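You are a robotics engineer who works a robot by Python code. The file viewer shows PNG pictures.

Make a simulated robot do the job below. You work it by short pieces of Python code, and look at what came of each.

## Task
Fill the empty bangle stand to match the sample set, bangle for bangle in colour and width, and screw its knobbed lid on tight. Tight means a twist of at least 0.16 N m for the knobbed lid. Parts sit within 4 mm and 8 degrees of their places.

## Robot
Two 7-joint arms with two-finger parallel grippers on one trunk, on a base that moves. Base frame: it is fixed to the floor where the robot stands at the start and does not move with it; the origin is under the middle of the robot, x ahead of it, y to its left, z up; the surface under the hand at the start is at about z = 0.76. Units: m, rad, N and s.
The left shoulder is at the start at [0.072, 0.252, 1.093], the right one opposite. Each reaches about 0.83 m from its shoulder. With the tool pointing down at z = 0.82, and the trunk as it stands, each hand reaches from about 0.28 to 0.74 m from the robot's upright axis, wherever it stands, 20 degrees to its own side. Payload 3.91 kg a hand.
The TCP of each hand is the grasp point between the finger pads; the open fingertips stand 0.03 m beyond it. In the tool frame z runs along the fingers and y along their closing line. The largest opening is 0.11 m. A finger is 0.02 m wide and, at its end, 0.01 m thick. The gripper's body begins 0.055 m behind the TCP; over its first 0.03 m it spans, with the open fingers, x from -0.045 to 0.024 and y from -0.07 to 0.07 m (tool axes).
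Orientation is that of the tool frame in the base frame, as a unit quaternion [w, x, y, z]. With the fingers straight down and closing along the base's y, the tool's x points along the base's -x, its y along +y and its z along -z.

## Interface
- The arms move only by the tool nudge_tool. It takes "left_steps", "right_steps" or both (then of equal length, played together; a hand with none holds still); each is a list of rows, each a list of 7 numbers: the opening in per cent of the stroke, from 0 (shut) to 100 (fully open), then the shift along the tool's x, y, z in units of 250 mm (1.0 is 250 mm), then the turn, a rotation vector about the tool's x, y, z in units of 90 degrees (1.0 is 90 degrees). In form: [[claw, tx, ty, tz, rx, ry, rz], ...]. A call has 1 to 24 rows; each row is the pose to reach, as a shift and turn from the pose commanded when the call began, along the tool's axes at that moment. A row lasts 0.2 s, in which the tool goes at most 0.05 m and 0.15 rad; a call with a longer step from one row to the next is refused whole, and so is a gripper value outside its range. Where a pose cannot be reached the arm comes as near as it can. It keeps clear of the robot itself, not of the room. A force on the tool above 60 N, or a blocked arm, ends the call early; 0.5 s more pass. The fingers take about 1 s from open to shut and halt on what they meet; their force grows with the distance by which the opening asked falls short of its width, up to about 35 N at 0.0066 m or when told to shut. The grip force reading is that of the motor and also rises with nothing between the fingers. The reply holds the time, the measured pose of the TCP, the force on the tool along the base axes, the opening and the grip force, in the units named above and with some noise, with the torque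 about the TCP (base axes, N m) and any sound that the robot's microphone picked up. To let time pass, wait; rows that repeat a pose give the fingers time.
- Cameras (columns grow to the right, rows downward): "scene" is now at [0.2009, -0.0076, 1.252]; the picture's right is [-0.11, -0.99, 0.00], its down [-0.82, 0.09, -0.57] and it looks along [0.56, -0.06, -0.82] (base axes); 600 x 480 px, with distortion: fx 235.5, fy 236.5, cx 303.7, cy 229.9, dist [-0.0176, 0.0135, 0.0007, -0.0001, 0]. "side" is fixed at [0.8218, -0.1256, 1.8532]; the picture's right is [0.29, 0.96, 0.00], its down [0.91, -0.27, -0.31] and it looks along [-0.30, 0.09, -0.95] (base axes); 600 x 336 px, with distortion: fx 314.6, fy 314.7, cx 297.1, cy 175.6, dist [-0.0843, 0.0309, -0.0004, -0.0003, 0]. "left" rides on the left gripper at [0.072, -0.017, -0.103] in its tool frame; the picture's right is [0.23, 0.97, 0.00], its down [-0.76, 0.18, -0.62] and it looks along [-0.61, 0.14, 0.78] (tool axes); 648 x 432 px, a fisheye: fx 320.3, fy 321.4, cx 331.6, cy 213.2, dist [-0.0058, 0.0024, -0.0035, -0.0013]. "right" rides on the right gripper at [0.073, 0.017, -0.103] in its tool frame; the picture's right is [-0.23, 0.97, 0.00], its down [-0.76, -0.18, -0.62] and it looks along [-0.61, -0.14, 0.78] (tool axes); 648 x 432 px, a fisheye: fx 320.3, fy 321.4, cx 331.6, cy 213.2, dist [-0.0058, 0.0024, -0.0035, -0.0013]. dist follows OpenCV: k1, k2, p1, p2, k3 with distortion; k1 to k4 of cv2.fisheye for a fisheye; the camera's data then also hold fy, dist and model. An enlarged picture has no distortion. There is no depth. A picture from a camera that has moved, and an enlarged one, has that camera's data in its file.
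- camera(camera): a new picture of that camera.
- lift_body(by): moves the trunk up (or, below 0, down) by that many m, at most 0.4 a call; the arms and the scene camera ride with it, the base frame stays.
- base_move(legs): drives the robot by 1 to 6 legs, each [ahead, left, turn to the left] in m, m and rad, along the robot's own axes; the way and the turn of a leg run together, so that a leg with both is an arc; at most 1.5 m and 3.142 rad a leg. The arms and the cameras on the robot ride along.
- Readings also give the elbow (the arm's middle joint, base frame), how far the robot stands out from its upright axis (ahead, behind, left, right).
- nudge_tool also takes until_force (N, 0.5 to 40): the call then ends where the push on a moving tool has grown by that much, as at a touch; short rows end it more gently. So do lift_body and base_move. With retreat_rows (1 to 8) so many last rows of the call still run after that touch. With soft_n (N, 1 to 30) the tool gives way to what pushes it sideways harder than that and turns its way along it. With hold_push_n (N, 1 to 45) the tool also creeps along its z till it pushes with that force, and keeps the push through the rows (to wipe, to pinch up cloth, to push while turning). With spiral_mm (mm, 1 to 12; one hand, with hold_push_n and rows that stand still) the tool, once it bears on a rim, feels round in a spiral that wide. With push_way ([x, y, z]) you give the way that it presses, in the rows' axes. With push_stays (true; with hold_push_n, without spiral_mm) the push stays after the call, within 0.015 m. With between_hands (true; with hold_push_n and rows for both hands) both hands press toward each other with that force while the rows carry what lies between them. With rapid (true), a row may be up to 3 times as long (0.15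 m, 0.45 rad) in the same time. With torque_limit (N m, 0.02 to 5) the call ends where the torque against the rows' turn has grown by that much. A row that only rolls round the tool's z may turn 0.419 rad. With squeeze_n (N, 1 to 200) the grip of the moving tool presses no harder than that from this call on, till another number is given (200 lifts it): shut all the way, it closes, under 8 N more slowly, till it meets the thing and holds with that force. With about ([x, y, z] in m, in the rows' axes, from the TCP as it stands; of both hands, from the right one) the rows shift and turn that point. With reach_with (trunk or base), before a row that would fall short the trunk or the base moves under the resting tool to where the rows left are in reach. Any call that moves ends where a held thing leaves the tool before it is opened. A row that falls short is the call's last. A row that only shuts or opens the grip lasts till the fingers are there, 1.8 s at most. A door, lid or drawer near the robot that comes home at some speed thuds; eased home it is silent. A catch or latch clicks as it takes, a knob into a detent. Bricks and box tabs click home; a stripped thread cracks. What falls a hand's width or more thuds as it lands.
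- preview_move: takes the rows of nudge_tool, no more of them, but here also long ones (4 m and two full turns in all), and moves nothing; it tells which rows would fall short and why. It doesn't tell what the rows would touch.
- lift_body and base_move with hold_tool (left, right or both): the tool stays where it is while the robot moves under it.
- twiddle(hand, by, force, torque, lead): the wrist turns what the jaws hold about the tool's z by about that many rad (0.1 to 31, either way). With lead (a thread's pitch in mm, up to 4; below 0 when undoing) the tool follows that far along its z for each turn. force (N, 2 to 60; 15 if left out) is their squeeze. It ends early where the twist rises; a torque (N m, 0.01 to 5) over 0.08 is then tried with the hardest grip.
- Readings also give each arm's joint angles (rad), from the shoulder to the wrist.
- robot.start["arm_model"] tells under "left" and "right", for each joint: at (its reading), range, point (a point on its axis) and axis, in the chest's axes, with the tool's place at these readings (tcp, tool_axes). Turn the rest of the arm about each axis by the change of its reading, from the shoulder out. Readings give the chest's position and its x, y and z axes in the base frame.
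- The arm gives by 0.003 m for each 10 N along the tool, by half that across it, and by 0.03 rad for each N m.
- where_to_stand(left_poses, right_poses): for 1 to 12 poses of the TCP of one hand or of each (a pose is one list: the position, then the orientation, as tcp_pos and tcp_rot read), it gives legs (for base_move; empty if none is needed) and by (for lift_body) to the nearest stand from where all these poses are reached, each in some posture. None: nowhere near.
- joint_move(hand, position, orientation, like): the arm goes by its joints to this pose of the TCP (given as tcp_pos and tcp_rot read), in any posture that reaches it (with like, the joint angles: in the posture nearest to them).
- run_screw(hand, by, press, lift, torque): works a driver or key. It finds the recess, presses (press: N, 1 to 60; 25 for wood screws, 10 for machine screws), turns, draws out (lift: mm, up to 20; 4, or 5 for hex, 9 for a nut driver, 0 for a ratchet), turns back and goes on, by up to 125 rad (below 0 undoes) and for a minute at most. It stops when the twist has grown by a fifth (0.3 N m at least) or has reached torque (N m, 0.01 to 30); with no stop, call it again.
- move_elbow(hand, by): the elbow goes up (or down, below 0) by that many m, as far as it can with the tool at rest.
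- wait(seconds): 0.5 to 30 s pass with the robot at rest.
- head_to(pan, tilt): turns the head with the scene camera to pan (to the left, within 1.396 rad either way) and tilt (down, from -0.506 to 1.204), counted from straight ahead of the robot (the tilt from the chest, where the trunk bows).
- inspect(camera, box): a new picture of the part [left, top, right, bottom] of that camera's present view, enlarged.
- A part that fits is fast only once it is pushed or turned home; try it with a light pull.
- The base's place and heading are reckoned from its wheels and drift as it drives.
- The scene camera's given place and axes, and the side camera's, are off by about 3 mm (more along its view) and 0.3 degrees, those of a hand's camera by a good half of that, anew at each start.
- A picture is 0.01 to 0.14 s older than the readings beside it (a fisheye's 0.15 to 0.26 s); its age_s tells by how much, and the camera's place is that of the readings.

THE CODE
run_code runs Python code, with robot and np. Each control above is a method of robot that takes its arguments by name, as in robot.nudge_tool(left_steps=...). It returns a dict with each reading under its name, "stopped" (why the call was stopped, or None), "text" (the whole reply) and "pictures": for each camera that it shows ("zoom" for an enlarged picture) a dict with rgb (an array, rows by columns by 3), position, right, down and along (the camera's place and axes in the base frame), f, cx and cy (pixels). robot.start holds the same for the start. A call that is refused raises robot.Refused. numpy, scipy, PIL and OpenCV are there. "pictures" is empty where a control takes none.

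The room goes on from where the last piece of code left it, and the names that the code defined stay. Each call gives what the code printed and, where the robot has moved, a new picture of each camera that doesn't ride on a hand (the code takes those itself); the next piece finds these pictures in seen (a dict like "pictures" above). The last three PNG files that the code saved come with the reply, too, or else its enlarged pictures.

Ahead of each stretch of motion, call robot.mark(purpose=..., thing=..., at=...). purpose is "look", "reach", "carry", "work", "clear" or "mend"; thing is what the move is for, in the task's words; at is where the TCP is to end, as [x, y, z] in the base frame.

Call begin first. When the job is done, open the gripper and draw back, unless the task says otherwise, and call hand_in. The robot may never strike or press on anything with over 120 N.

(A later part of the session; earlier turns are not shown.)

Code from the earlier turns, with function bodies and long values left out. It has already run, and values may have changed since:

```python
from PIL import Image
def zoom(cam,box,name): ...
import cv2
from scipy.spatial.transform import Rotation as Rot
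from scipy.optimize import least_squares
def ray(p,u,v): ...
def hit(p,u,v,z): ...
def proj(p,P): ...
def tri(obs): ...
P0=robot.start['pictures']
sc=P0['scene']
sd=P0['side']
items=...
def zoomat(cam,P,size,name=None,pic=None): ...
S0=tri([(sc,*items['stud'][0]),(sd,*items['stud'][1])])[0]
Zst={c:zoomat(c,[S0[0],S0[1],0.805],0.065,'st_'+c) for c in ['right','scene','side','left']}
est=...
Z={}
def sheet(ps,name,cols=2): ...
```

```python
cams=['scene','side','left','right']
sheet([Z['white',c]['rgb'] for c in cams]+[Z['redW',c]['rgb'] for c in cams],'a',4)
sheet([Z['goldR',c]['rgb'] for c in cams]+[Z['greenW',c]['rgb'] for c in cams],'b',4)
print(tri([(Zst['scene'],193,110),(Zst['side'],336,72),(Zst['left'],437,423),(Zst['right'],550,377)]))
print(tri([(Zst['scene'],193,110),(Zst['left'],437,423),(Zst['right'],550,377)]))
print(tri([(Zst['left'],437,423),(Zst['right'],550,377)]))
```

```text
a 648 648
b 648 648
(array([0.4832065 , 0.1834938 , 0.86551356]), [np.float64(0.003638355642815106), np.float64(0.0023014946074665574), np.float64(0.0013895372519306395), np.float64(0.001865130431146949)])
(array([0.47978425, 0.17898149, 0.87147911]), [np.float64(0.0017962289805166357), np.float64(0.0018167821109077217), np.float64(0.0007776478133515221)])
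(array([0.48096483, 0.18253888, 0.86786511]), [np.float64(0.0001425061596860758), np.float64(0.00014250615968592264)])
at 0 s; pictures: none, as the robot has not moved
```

View /workdir/runs/start0/a.png

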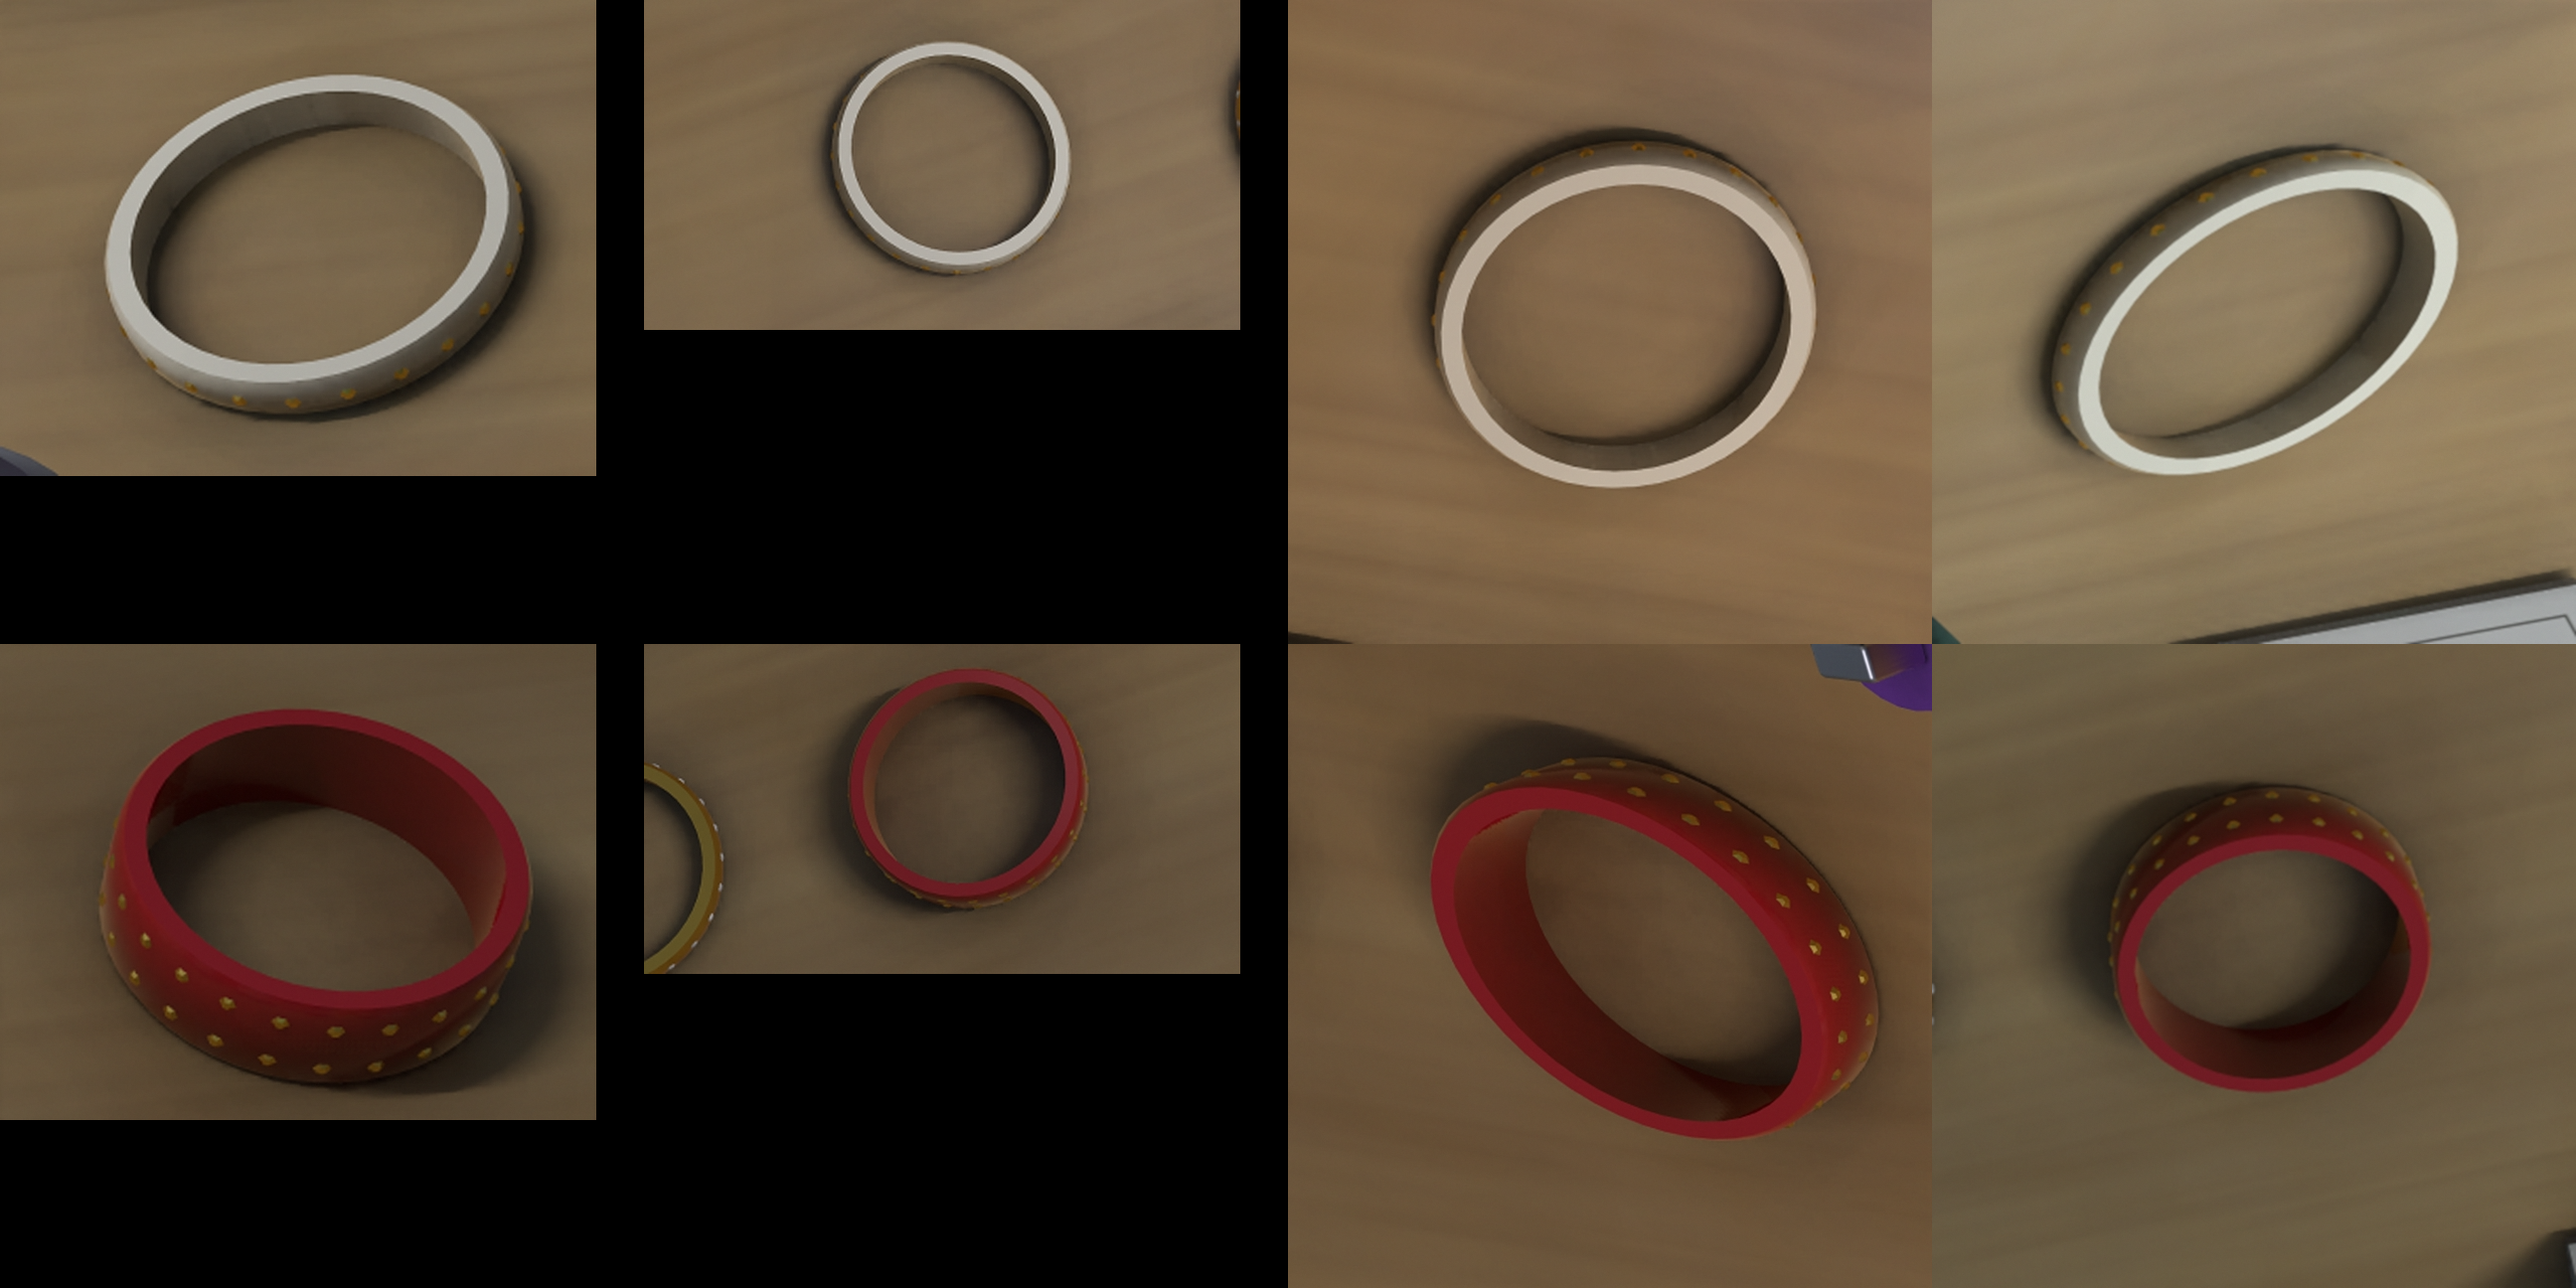

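View /workdir/runs/start0/b.png

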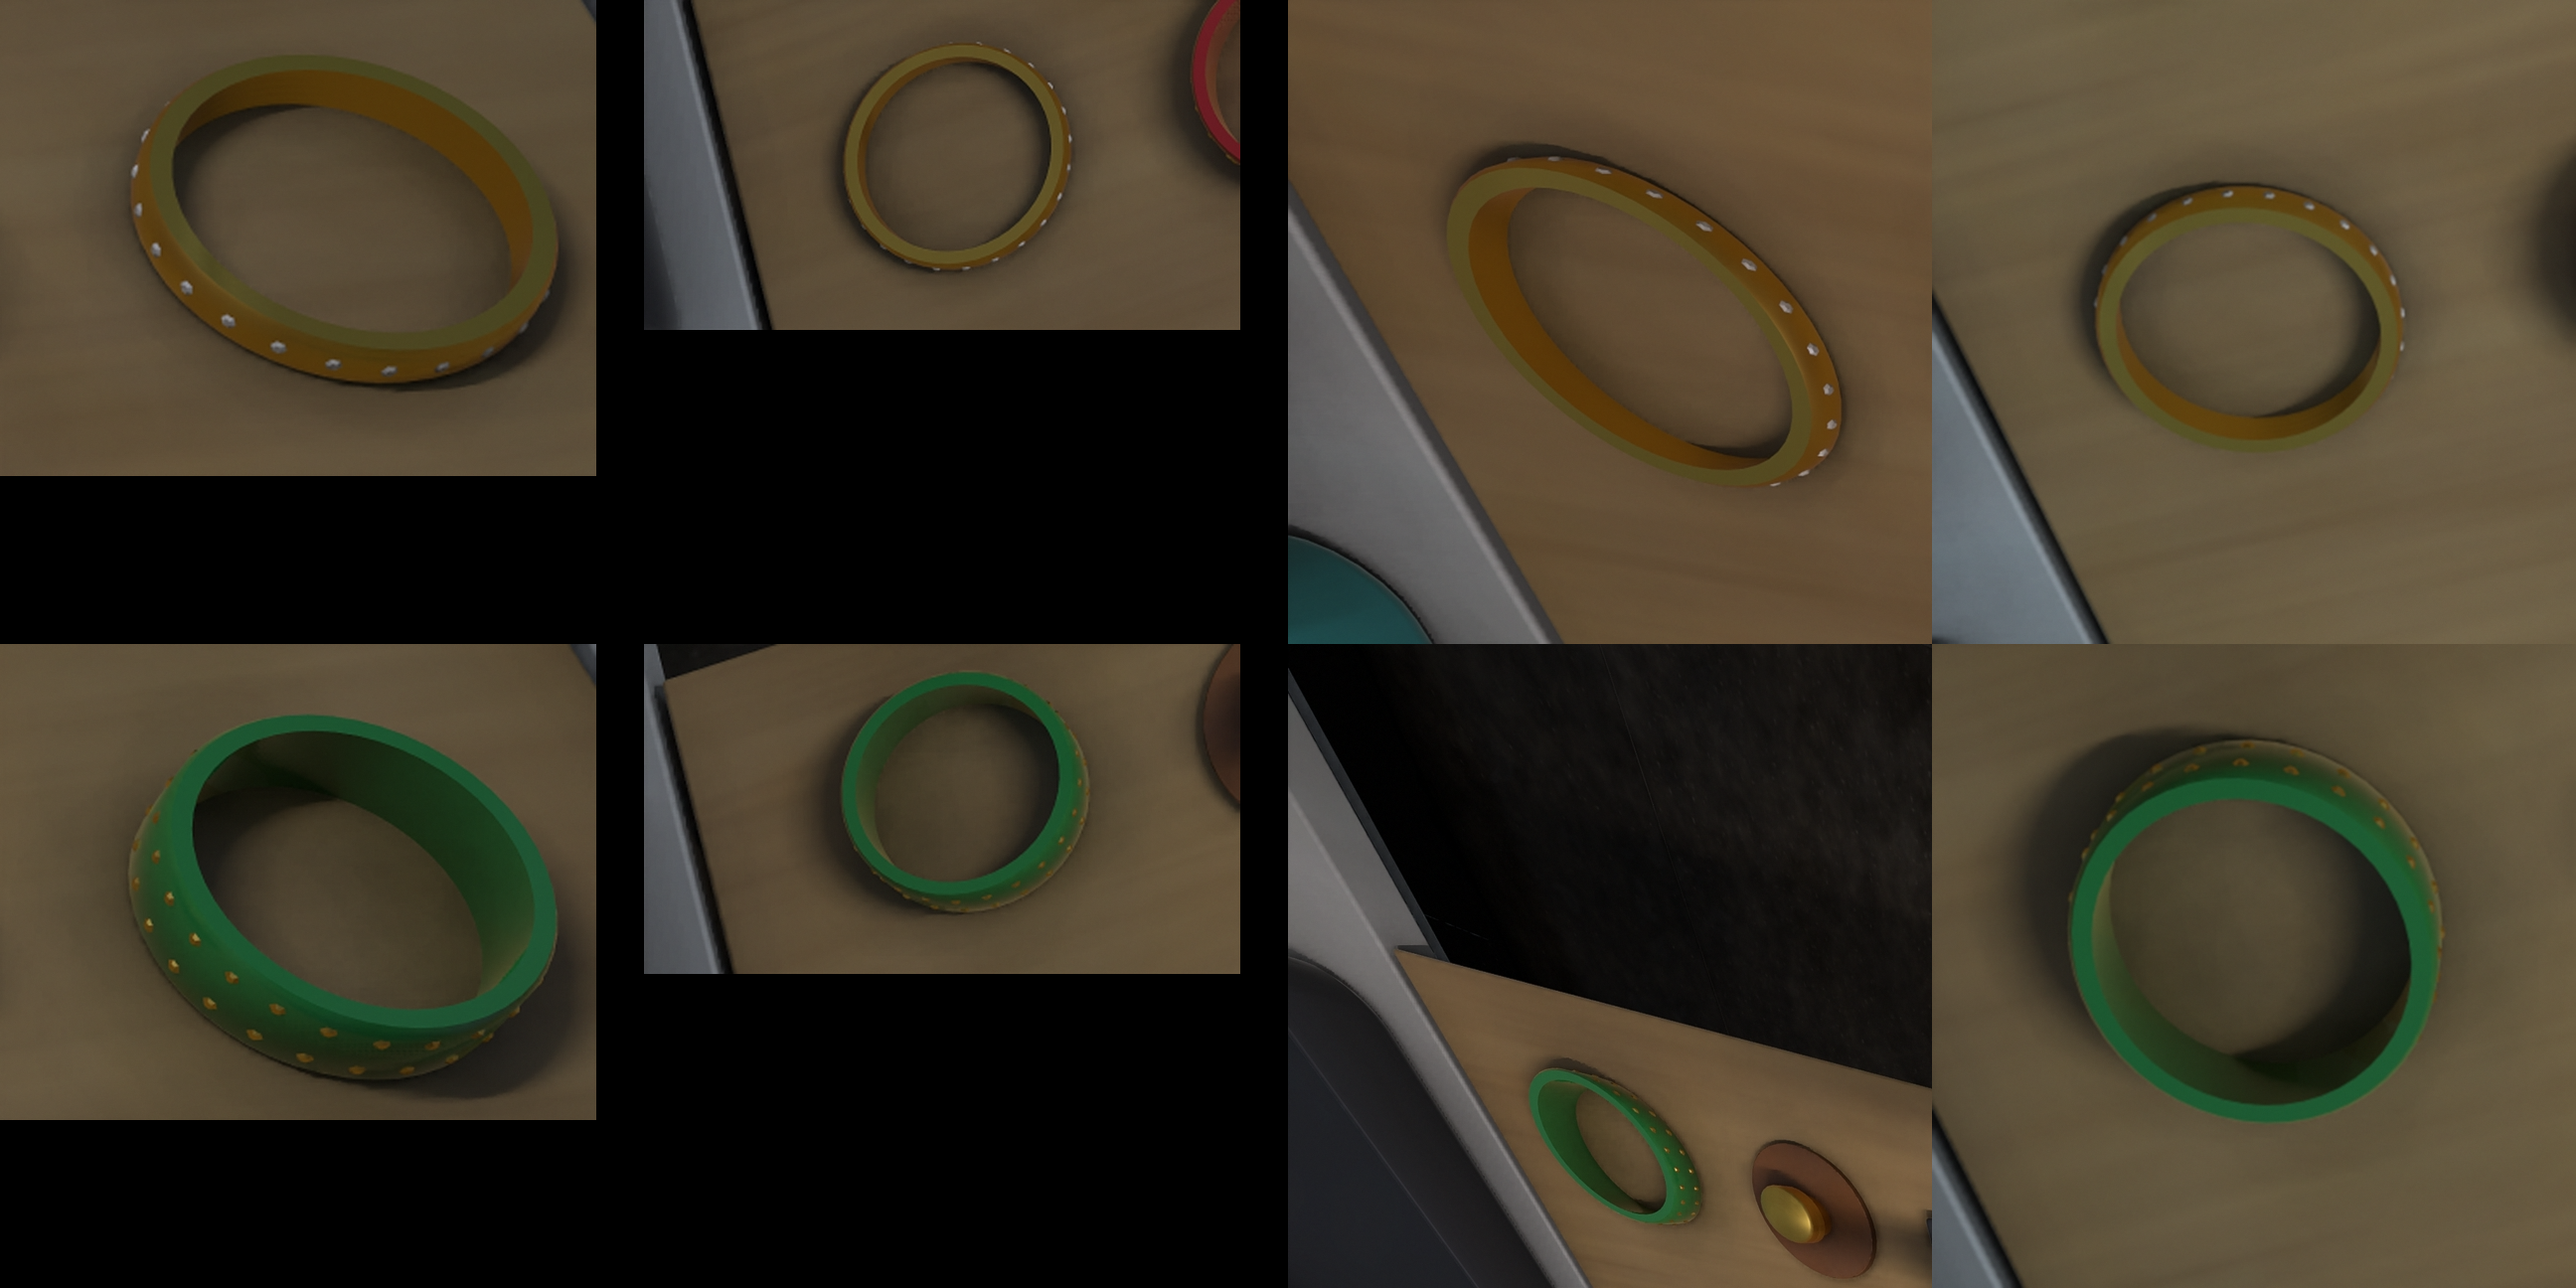

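```python
from scipy.ndimage import map_coordinates, gaussian_filter
TH=np.linspace(0,2*np.pi,120,endpoint=False)
def circ(c,r,R=None,th=TH):
    q=np.stack([r*np.cos(th),r*np.sin(th),0*th],1)
    if R is not None: q=q@R.T
    return np.array(c)+q
def init_bbox(p,bb,z):
    c=hit(p,(bb[0]+bb[1])/2,(bb[2]+bb[3])/2,z)
    def f(x):
        u=proj(p,circ([x[0],x[1],z],x[2])); return np.array([u[:,0].min(),u[:,0].max(),u[:,1].min(),u[:,1].max()])-bb
    return least_squares(f,[c[0],c[1],0.03]).x
def edges(p,uv,w=5,minm=1.0):
    im=gaussian_filter(p['rgb'].astype(float),(1,1,0))
    t=np.roll(uv,-1,0)-np.roll(uv,1,0); t/=np.linalg.norm(t,axis=1)[:,None]; n=np.stack([t[:,1],-t[:,0]],1)
    s=np.arange(-w,w+.01,0.25); out=[]
    H,W=im.shape[:2]
    for a,b in zip(uv,n):
        q=a+s[:,None]*b
        if q.min()<1 or q[:,0].max()>W-2 or q[:,1].max()>H-2: continue
        v=np.stack([map_coordinates(im[:,:,k],[q[:,1],q[:,0]],order=1) for k in range(3)],1)
        g=np.linalg.norm(np.gradient(gaussian_filter(v,(2,0),mode='nearest'),0.25,axis=0),axis=1); i=g.argmax()
        if 1<i<len(s)-2 and g[i]>minm: out.append(q[i])
    return np.array(out)
def hits(p,E,z):
    d=np.outer((E[:,0]-p['cx'])/p['f'],p['right'])+np.outer((E[:,1]-p['cy'])/p['f'],p['down'])+p['along']
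    return p['position']+d*((z-p['position'][2])/d[:,2])[:,None]
def fitcirc(p,x,z,ws=(5,3)):
    x=np.array(x,float)
    for w in ws:
        E=edges(p,proj(p,circ([x[0],x[1],z],x[2])),w)
        Q=hits(p,E,z)[:,:2]
        r=least_squares(lambda x:np.linalg.norm(Q-x[:2],axis=1)-x[2],x,loss='cauchy',f_scale=0.00015); x=r.x
    ok=np.abs(r.fun)<0.0004
    return x,E[ok],np.std(r.fun[ok]),ok.sum()
k=2592/2576
BB={'white':np.array([[131,487,91,364],[207,412,55,252],[174,503,184,471],[166,503,188,459]])*k,
'redW':np.array([[147,507,80,347],[219,422,38,240],[165,514,164,478],[204,479,205,435]])*k,
'goldR':np.array([[173,533,70,332],[213,407,57,251],[180,504,187,470],[187,448,222,440]])*k,
'greenW':np.array([[192,535,86,366],[212,416,40,238],[249,379,435,571],[160,480,154,461]])*k,
'goldL':[[140,493,87,349],[210,414,62,259],None,[146,513,196,472]],
'lid':[[114,507,80,415],[207,448,51,283],[217,563,118,506],[142,523,118,498]],
'post':[[93,342,47,251],[257,403,18,155],[275,564,247,529],[368,629,247,466]]}
for c in cams: Z['post',c]=Zst[c]
z0={'white':.768,'goldR':.768,'goldL':.768,'redW':.78,'greenW':.78,'lid':.766,'post':.853}
OBS={}
for kk,v in BB.items():
    for c,bb in zip(cams,v):
        if bb is None: continue
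        p=Z[kk,c]; x,E,s,n=fitcirc(p,init_bbox(p,np.array(bb,float),z0[kk]),z0[kk])
        OBS[kk,c]=(x,E); print(kk,c,np.round(x,4),round(s*1000,2),n)
names=list(BB)
def adj(p,d):
    q=dict(p); R=Rot.from_rotvec(d[3:]).as_matrix()
    q['position']=p['position']+d[:3]
    for a in ['right','down','along']: q[a]=R@p[a]
    return q
def res(x):
    out=[]
    for i,c in enumerate(cams):
        d=x[6*i:6*i+6]; s=1 if i<2 else .6
        out+=list(d[:3]/(0.003*s))+list(d[3:]/(0.0052*s))
        for j,kk in enumerate(names):
            if (kk,c) not in OBS: continue
            y=x[24+4*j:28+4*j]; Q=hits(adj(Z[kk,c],d),OBS[kk,c][1],y[2])
            out+=list((np.linalg.norm(Q[:,:2]-y[:2],axis=1)-y[3])/0.0006)
    return np.array(out)
x0=np.concatenate([np.zeros(24)]+[[*OBS[kk,'scene'][0][:2],z0[kk],OBS[kk,'scene'][0][2]] for kk in names])
r=least_squares(res,x0,x_scale=0.001); cov=np.linalg.inv(r.jac.T@r.jac); sg=np.sqrt(np.diag(cov))
np.set_printoptions(suppress=True,precision=4,linewidth=150)
for i,c in enumerate(cams): print(c,r.x[6*i:6*i+6])
for j,kk in enumerate(names): print(kk,r.x[24+4*j:28+4*j],sg[24+4*j:28+4*j])
print(np.std(r.fun)); BA0=r.x.copy()
```

```text
white scene [0.6164 0.1533 0.0313] 0.09 120
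white side [0.6136 0.1599 0.0309] 0.06 120
white left [0.6124 0.157  0.0311] 0.04 120
white right [0.6126 0.1591 0.031 ] 0.03 120
redW scene [ 0.604  -0.2357  0.0315] 0.1 117
redW side [ 0.5987 -0.2246  0.0308] 0.04 120
redW left [ 0.5945 -0.2275  0.0308] 0.09 120
redW right [ 0.598  -0.2271  0.031 ] 0.05 120
goldR scene [ 0.5984 -0.353   0.0316] 0.1 120
goldR side [ 0.5914 -0.3388  0.0308] 0.06 120
goldR left [ 0.5871 -0.3422  0.0309] 0.06 120
goldR right [ 0.5918 -0.3422  0.0311] 0.04 119
greenW scene [ 0.4568 -0.3459  0.0315] 0.09 116
greenW side [ 0.4536 -0.3321  0.0308] 0.07 120
greenW left [ 0.4484 -0.3341  0.0307] 0.08 119
greenW right [ 0.4523 -0.3359  0.031 ] 0.04 120
goldL scene [0.6392 0.2769 0.0312] 0.11 120
goldL side [0.6373 0.2824 0.031 ] 0.06 120
goldL right [0.636  0.2824 0.031 ] 0.04 120
lid scene [ 0.4621 -0.2337  0.0375] 0.16 107
lid side [ 0.46   -0.2219  0.0368] 0.11 107
lid left [ 0.4554 -0.2244  0.0367] 0.11 120
lid right [ 0.4583 -0.2253  0.0369] 0.14 115
post scene [0.4836 0.1793 0.0261] 0.07 119
post side [0.4844 0.1853 0.026 ] 0.07 118
post left [0.4813 0.183  0.026 ] 0.04 118
post right [0.4812 0.1833 0.026 ] 0.05 119
scene [ 0.0008  0.0018 -0.0027  0.0078  0.0033 -0.0033]
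side [-0.0017  0.0001  0.0004 -0.0028  0.0017  0.002 ]
left [ 0.0009 -0.0004  0.0009 -0.0033  0.0013  0.0042]
right [-0.0006 -0.0003 -0.      0.001   0.0003 -0.0028]
white [0.6103 0.1553 0.772  0.0308] [0.0015 0.0015 0.0022 0.0001]
redW [ 0.5957 -0.2278  0.7822  0.0308] [0.0014 0.0014 0.0022 0.0001]
goldR [ 0.5887 -0.342   0.771   0.0308] [0.0015 0.0016 0.0022 0.0001]
greenW [ 0.4506 -0.3357  0.7818  0.0308] [0.0013 0.0015 0.0022 0.0001]
goldL [0.6338 0.2774 0.7723 0.0308] [0.0016 0.0018 0.0022 0.0001]
lid [ 0.4569 -0.2256  0.768   0.0368] [0.0012 0.0013 0.0022 0.0001]
post [0.4809 0.1814 0.8546 0.0259] [0.0013 0.0015 0.0019 0.0001]
0.14753433475512667
at 0 s; pictures: none, as the robot has not moved
```

```python
CD={c:BA0[6*i:6*i+6] for i,c in enumerate(cams)}
G={kk:BA0[24+4*j:28+4*j].copy() for j,kk in enumerate(names)}
def A(kk,c): return adj(Z[kk,c],CD[c])
def overlay(p,circles,pts=None):
    im=np.ascontiguousarray(np.clip((p['rgb']/255.)**0.7*255,0,255).astype(np.uint8))
    cols=[(0,255,0),(0,255,255),(255,0,255),(255,255,0),(255,255,255),(255,80,80),(80,80,255)]
    for i,cc in enumerate(circles):
        for u in proj(p,circ(*cc))[::2]:
            if np.all(np.abs(u)<5000): cv2.circle(im,(int(round(u[0])),int(round(u[1]))),1,cols[i%7],-1)
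    return im
def C(kk,dz,r): g=G[kk]; return ([g[0],g[1],g[2]+dz],r)
ims=[overlay(A('post',c),[C('post',0,.0259),C('post',-.005,.029),C('post',-.078,.029),C('post',-.078,.055),C('post',-.090,.055),C('post',.014,.003)]) for c in ['scene','right']]
ims+=[overlay(A('lid',c),[C('lid',0,.0368),C('lid',-.006,.0368),C('lid',0,.011),C('lid',.012,.015),C('lid',.026,.015)]) for c in ['scene','left']]
ims+=[overlay(A('white','scene'),[C('white',0,.0308),C('white',0,.035),C('white',-.009,.0308),C('white',-.0045,.036)])]
ims+=[overlay(A('redW','scene'),[C('redW',0,.0308),C('redW',0,.035),C('redW',-.02,.0308),C('redW',-.01,.036)])]
sheet(ims,'ov',3)
```

```text
ov 648 648
at 0 s; pictures: ov.png
```

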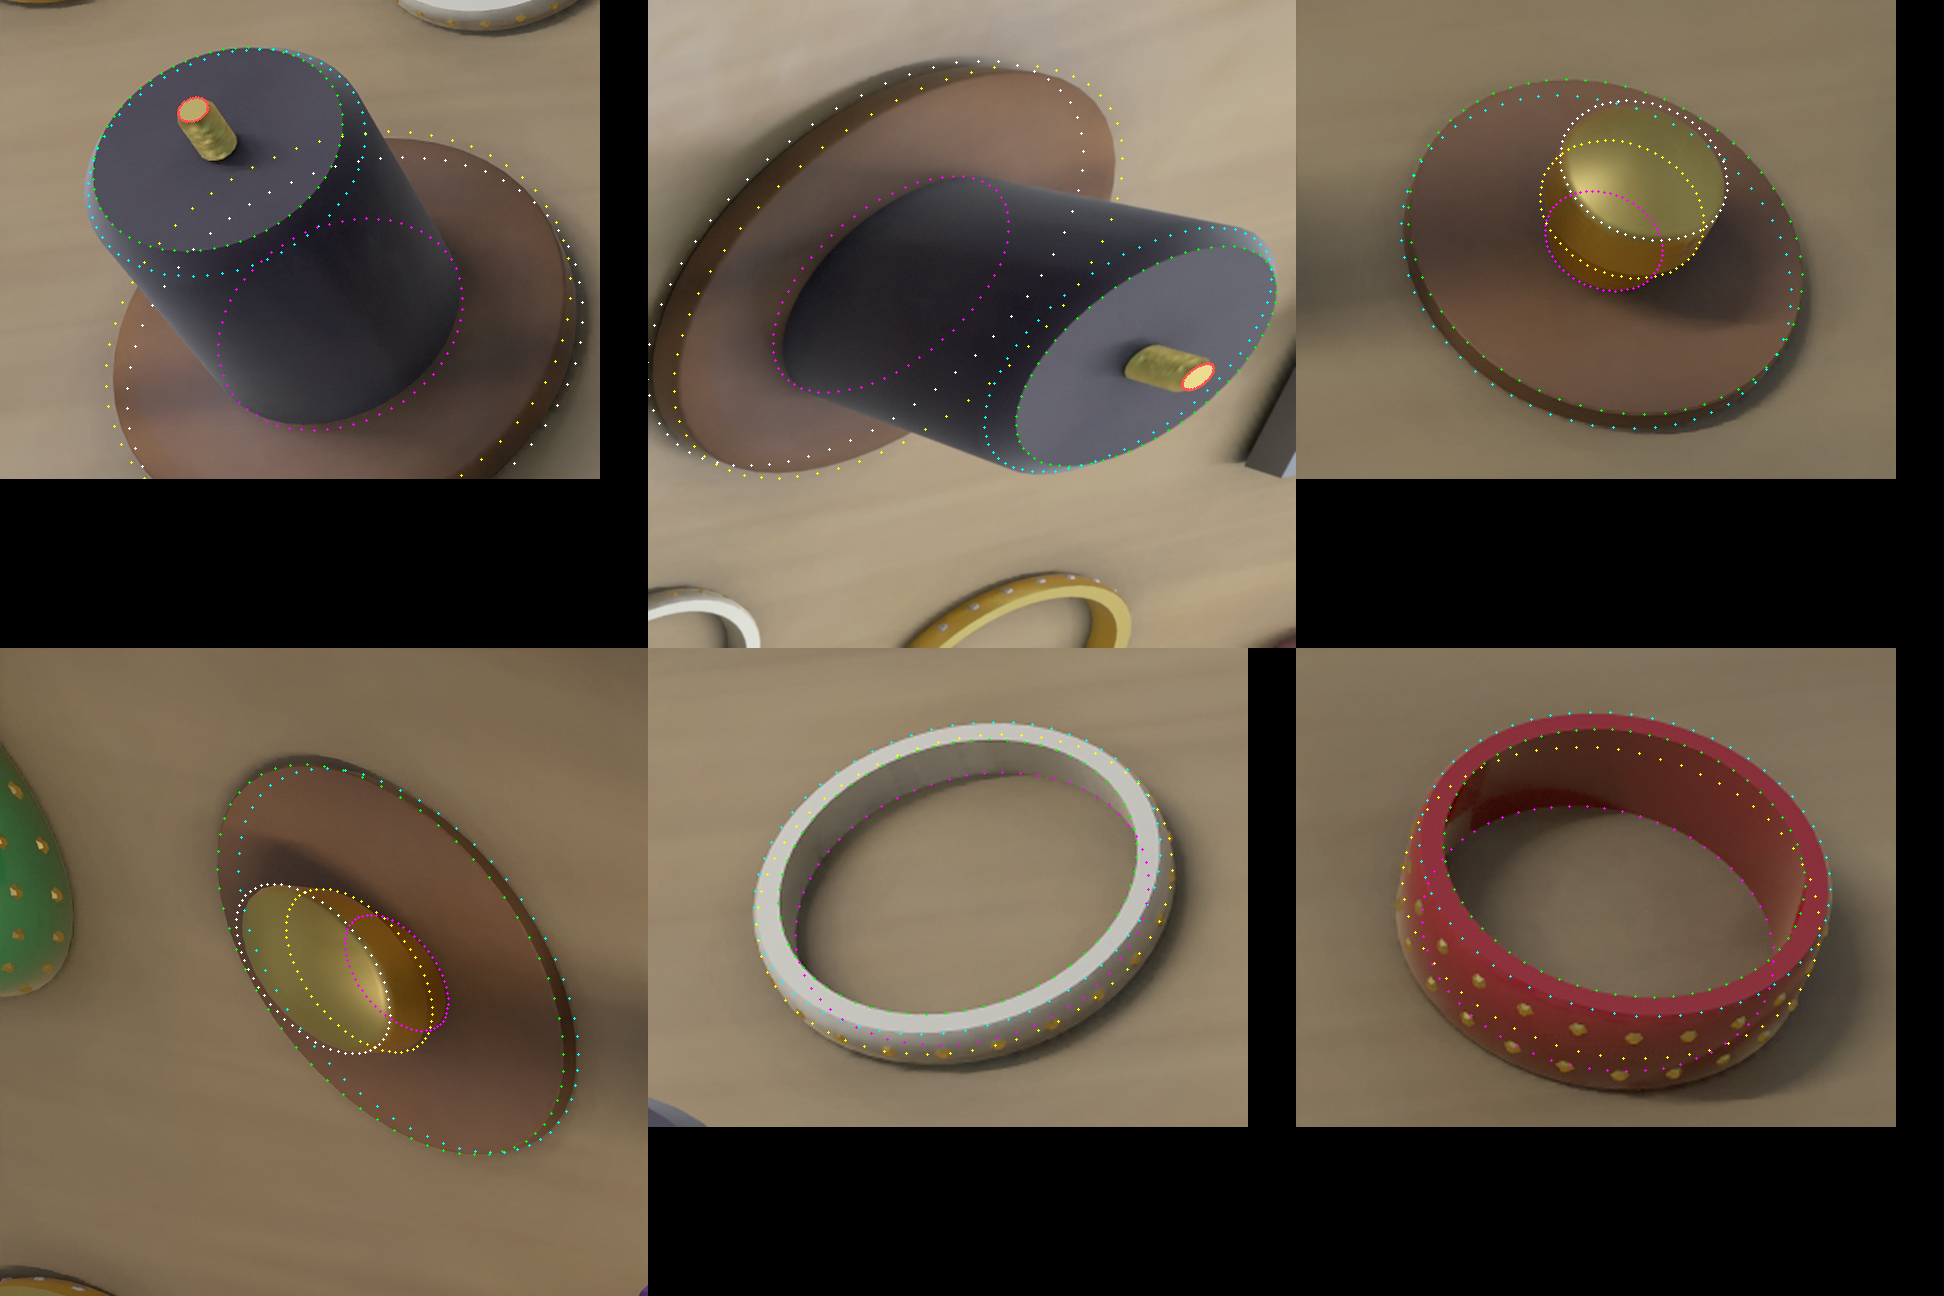

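```python
ims=[];ZO={}
for kk,Pp,s in [('hand',[0.48,-0.06,0.83],0.11),('board',[0.52,0.40,0.80],0.13)]:
    for c in ['scene','side','left']:
        ZO[kk,c]=adj(zoomat(c,Pp,s,pic=P0[c]),CD[c]); ims.append(ZO[kk,c]['rgb'])
sheet(ims,'obs',3)
g1=zoom('scene',[100,0,300,190],'g1')
g2=zoom('side',[260,190,450,320],'g2')
print('sign top right',tri([(adj(sc,CD['scene']),341,52),(adj(sd,CD['side']),277,248)]))
print('sign foot',hit(adj(sc,CD['scene']),341,177,.762),hit(adj(sc,CD['scene']),195,190,.762))
print('table corner',hit(adj(sc,CD['scene']),479,268,.762),hit(adj(sc,CD['scene']),0,343,.762))
print('tray',tri([(adj(sc,CD['scene']),449,179),(adj(sd,CD['side']),191,246)]),tri([(adj(sc,CD['scene']),487,250),(adj(sd,CD['side']),176,187)]))
```

```text
obs 648 648
sign top right (array([ 0.7398, -0.1469,  1.0648]), [np.float64(0.008677131950816635), np.float64(0.008677131950816583)])
sign foot [ 0.708  -0.1692  0.762 ] [0.7055 0.2547 0.762 ]
table corner [ 0.3848 -0.4204  0.762 ] [0.3437 0.5585 0.762 ]
tray (array([ 0.6238, -0.4395,  0.8042]), [np.float64(0.0018188425424559135), np.float64(0.0018188425424559896)]) (array([ 0.4101, -0.4469,  0.7909]), [np.float64(0.009231996866028085), np.float64(0.009231996866028)])
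at 0 s; pictures: obs.png, g1.png, g2.png
```

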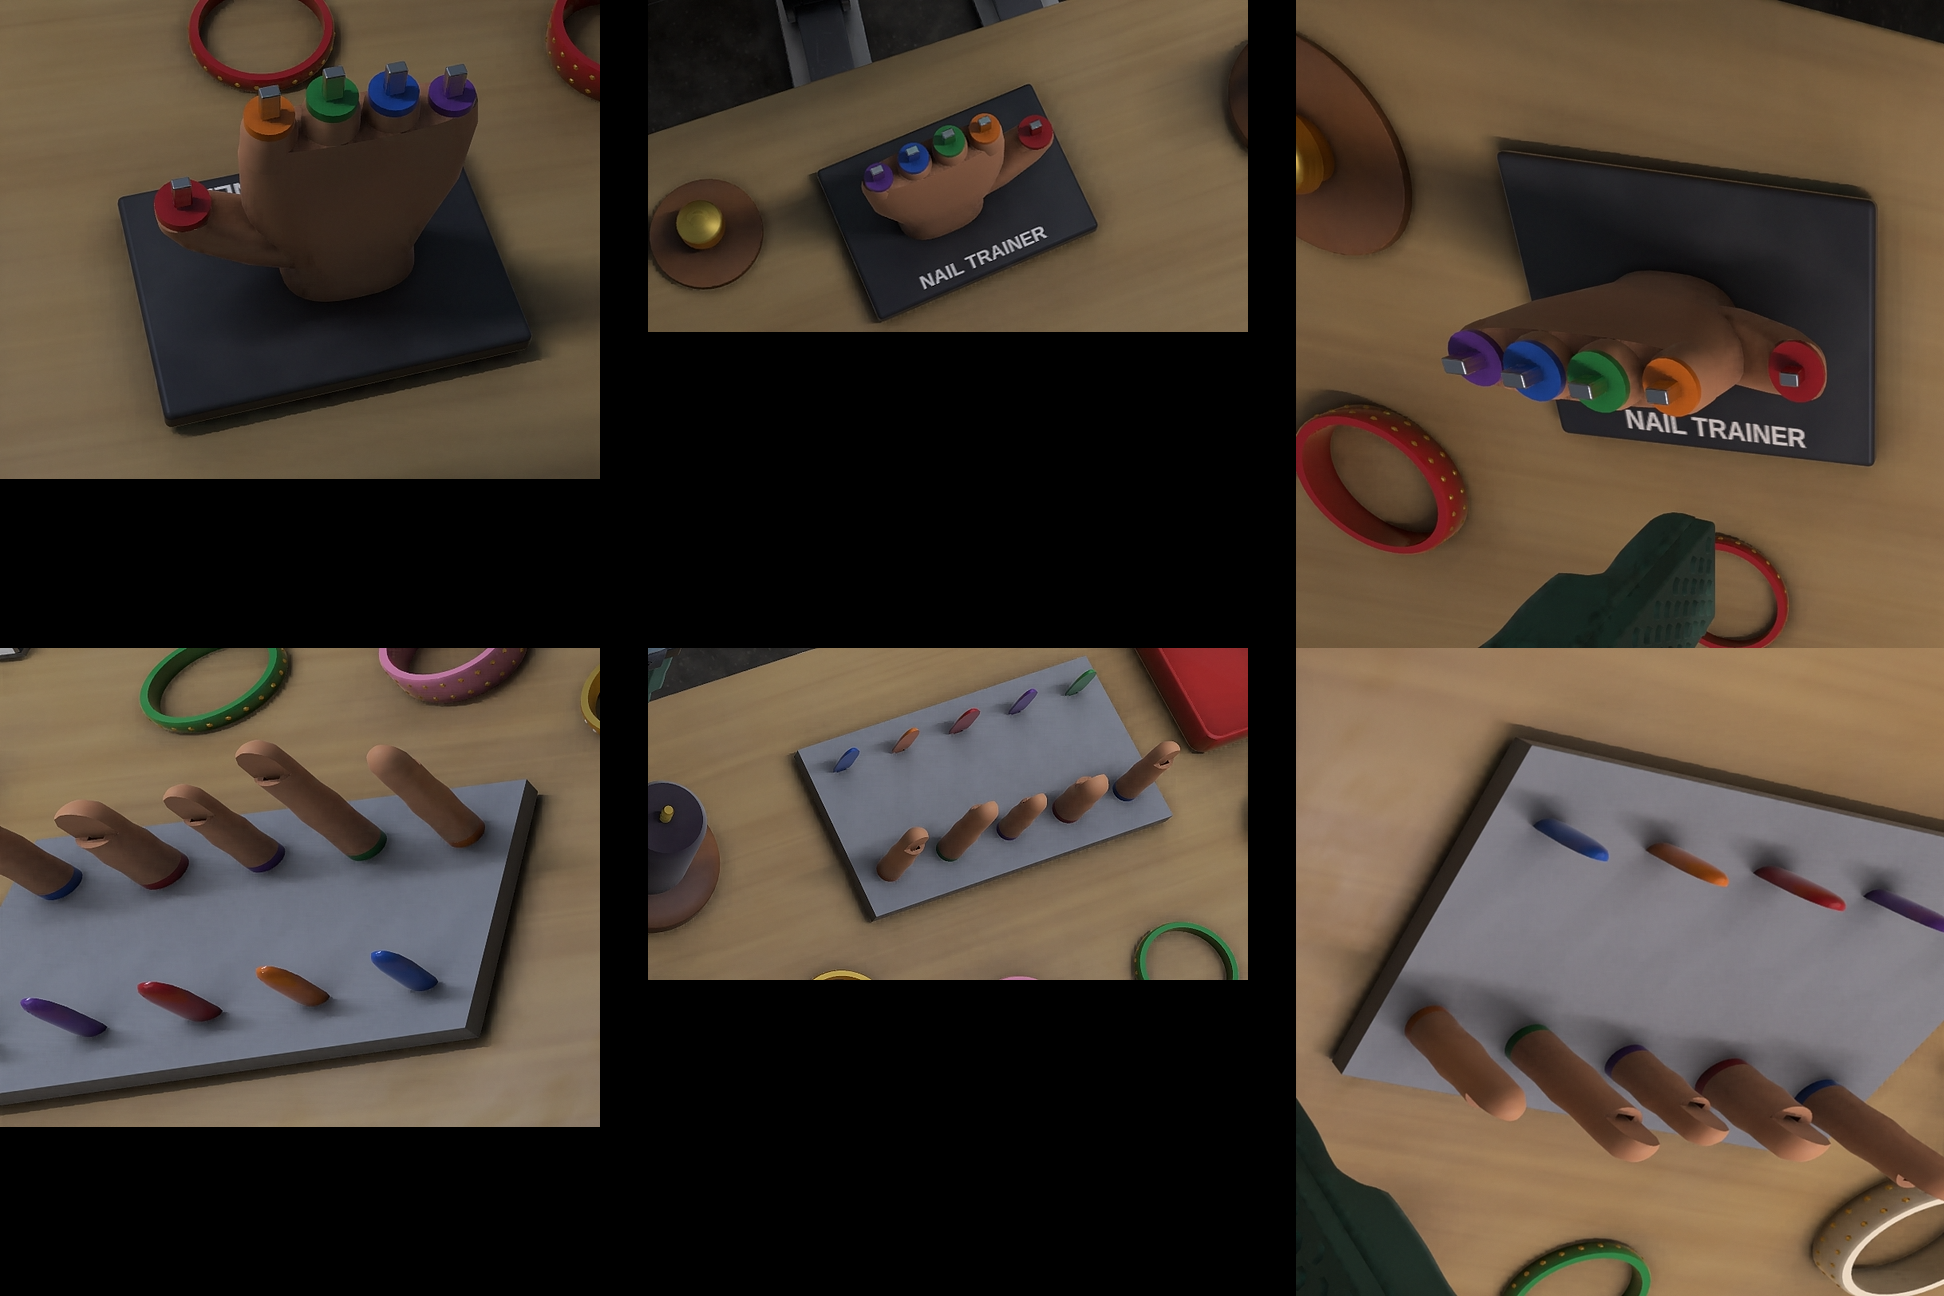

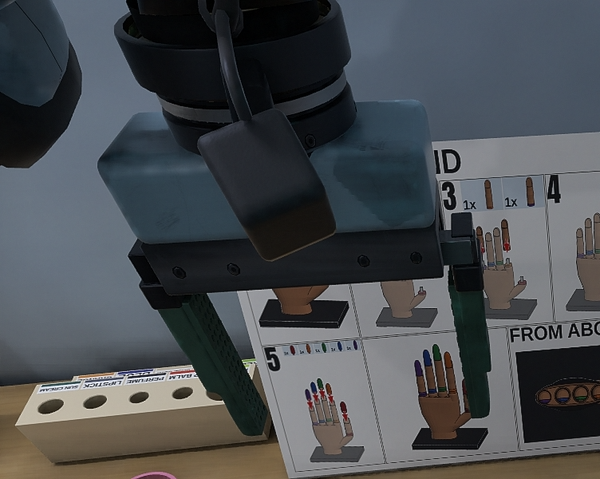

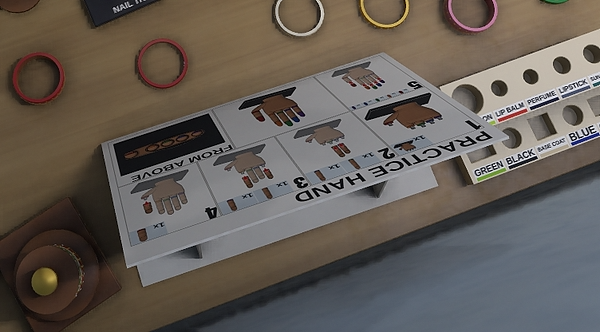

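```python
print('purple peg',tri([(ZO['hand','scene'],457,70),(ZO['hand','side'],229,171),(ZO['hand','left'],156,367)])[0])
print('green peg',tri([(ZO['hand','scene'],335,72),(ZO['hand','side'],301,133),(ZO['hand','left'],283,391)])[0])
print('thumb peg',tri([(ZO['hand','scene'],181,184),(ZO['hand','side'],388,126),(ZO['hand','left'],492,380)])[0])
print('finger1',tri([(ZO['board','scene'],385,108),(ZO['board','side'],270,186),(ZO['board','left'],210,457)])[0])
print('finger2',tri([(ZO['board','scene'],255,102),(ZO['board','side'],340,160),(ZO['board','left'],340,497)])[0])
print('board corners',hit(ZO['board','scene'],527,133,.776),hit(ZO['board','scene'],466,380,.776))
print('sign top',tri([(adj(sc,CD['scene']),341,52),(adj(g2,CD['side']),127,266)]))
R0=np.diag([-1.,1,-1])
def Rz(a): return Rot.from_euler('z',a,degrees=True).as_matrix()
def down(yaw): return Rz(yaw)@R0
def q2R(q): return Rot.from_quat([q[1],q[2],q[3],q[0]]).as_matrix()
def R2q(R): q=Rot.from_matrix(R).as_quat(); return [q[3],q[0],q[1],q[2]]
last=robot.start
CMD={h:dict(p=np.array(last[h+'_tcp_pos']),R=R0.copy(),g=0.11) for h in ['left','right']}
from scipy.ndimage import gaussian_filter1d
def plan(start,wps,step=0.042,rstep=0.125,blend=0.02,n=None):
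    # wps: list of (pos,R or None,gap or None); rounded corners, eased ends
    Ps=[start['p']];Rs=[start['R']];Gs=[start['g']]
    for w in wps:
        Ps.append(np.array(w[0],float));Rs.append(Rs[-1] if w[1] is None else w[1]);Gs.append(Gs[-1] if w[2] is None else w[2])
    V=np.array([[*p,*Rot.from_matrix(Rs[0].T@R).as_rotvec(),g] for p,R,g in zip(Ps,Rs,Gs)])
    def seg(V): 
        d=np.diff(V,axis=0); return np.maximum(np.maximum(np.linalg.norm(d[:,:3],axis=1),np.linalg.norm(d[:,3:6],axis=1)*step/rstep),1e-7)
    s=np.r_[0,np.cumsum(seg(V))]; u=np.linspace(0,s[-1],600)
    D=np.stack([np.interp(u,s,V[:,i]) for i in range(7)],1)
    if len(wps)>1 and blend>0:
        pad=np.vstack([2*D[0]-D[:0:-1],D,2*D[-1]-D[-2::-1]])
        D=gaussian_filter1d(pad,blend/(u[1]-u[0]),axis=0)[599:1199]
    s=np.r_[0,np.cumsum(seg(D))]
    def prof(n):
        v=np.minimum(1,np.minimum((np.arange(n)+0.8)/2.4,(np.arange(n)[::-1]+0.6)/2.6)); return v/v.sum()
    if n is None:
        n=2
        while prof(n).max()*s[-1]>step: n+=1
    t=np.cumsum(prof(n))*s[-1]
    X=np.stack([np.interp(t,s,D[:,i]) for i in range(7)],1); X[-1]=V[-1]
    return [dict(p=x[:3],R=Rs[0]@Rot.from_rotvec(x[3:6]).as_matrix(),g=x[6]) for x in X]
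def rows(start,poses):
    return [[float(np.clip(q['g']/0.11*100,0,100)),*map(float,start['R'].T@(q['p']-start['p'])/0.25),*map(float,Rot.from_matrix(start['R'].T@q['R']).as_rotvec()/(np.pi/2))] for q in poses]
def show(r,hs):
    print('t',r['t'],'stopped',r['stopped'],[l for l in r['text'].split('\n') if not any(l.startswith(k) for k in robot.start.keys() if k not in('t','text')) and not l.startswith('t:')])
    for h in hs:
        print(' ',h,np.array(r[h+'_tcp_pos']),'err',np.array(r[h+'_tcp_pos'])-CMD[h]['p'],'rot',Rot.from_matrix(q2R(r[h+'_tcp_rot'])@CMD[h]['R'].T).as_rotvec(),'F',r[h+'_ft_force'],'T',r[h+'_wrist_torque'],'gap',r[h+'_finger_gap'],r[h+'_finger_force'],'\n    q',r[h+'_joint angles'],'elbow',r[h+'_elbow'])
def run(pl,**kw):
    global last
    last=robot.nudge_tool(**{h+'_steps':rows(CMD[h],v) for h,v in pl.items()},**kw)
    for h,v in pl.items(): CMD[h]=dict(v[-1])
    show(last,list(pl))
    if last['stopped']:
        for h in pl: CMD[h]['p']=np.array(last[h+'_tcp_pos'])
    return last
def move(h,wps,step=0.042,blend=0.02,n=None,**kw): return run({h:plan(CMD[h],wps,step=step,blend=blend,n=n)},**kw)
def grip(h,g,**kw): return run({h:[dict(CMD[h],g=g)]},**kw)
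def prev(h,ps):
    r=robot.preview_move(**{h+'_steps':rows(CMD[h],[dict(p=np.array(p,float),R=R,g=0.1) for p,R in ps])}); print(h,r['text']); return r
S=G['post'][:2]
for yaw in [0]:
    r=prev('left',[([*G['goldL'][:2],.86],down(yaw)),([*G['goldL'][:2],.793],down(yaw)),([*G['goldL'][:2],.92],down(yaw)),([*S,.92],down(yaw)),([*S,.815],down(yaw)),([*S,.92],down(yaw)),([.5,.4,.98],down(yaw)),([*G['white'][:2],.92],down(yaw)),([*G['white'][:2],.793],down(yaw))])
for yaw in [0,30,50]:
    r=prev('right',[([*G['redW'][:2],.86],down(0)),([*G['redW'][:2],.793],down(0)),([*G['redW'][:2],.96],down(0)),([*S,.96],down(yaw)),([*S,.815],down(yaw)),([*S,.96],down(yaw)),([*G['greenW'][:2],.96],down(0)),([*G['greenW'][:2],.793],down(0)),([*G['goldR'][:2],.793],down(0))])
print(r.keys())
```

```text
purple peg [ 0.4898 -0.11    0.8904]
green peg [ 0.4837 -0.0641  0.9029]
thumb peg [ 0.4772 -0.0084  0.8537]
finger1 [0.5391 0.3463 0.844 ]
finger2 [0.5384 0.3938 0.8563]
board corners [0.5704 0.3249 0.776 ] [0.4321 0.319  0.776 ]
sign top (array([ 0.8564, -0.1657,  1.025 ]), [np.float64(0.0008465641586509463), np.float64(0.0008465641586510034)])
left every row is in reach
right right hand would fall short: row 4, 5, 6, 7 (row 4: joint 2 at its end (1 is at the shoulder); short by 0.396 m and 0.0 rad; another posture of the arm reaches the last pose; with reach_with the robot looks for a place from which the rows are in reach)
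right right hand would fall short: row 4, 5, 6, 7 (row 4: joint 2 at its end (1 is at the shoulder); short by 0.396 m and 0.489 rad; another posture of the arm reaches the last pose; with reach_with the robot looks for a place from which the rows are in reach)
right right hand would fall short: row 4, 5, 6, 7 (row 4: joint 2 at its end (1 is at the shoulder); short by 0.396 m and 0.803 rad; another posture of the arm reaches the last pose; with reach_with the robot looks for a place from which the rows are in reach)
dict_keys(['stopped', 'text', 'right hand would fall short', 'pictures'])
at 0 s; pictures: scene, side
```

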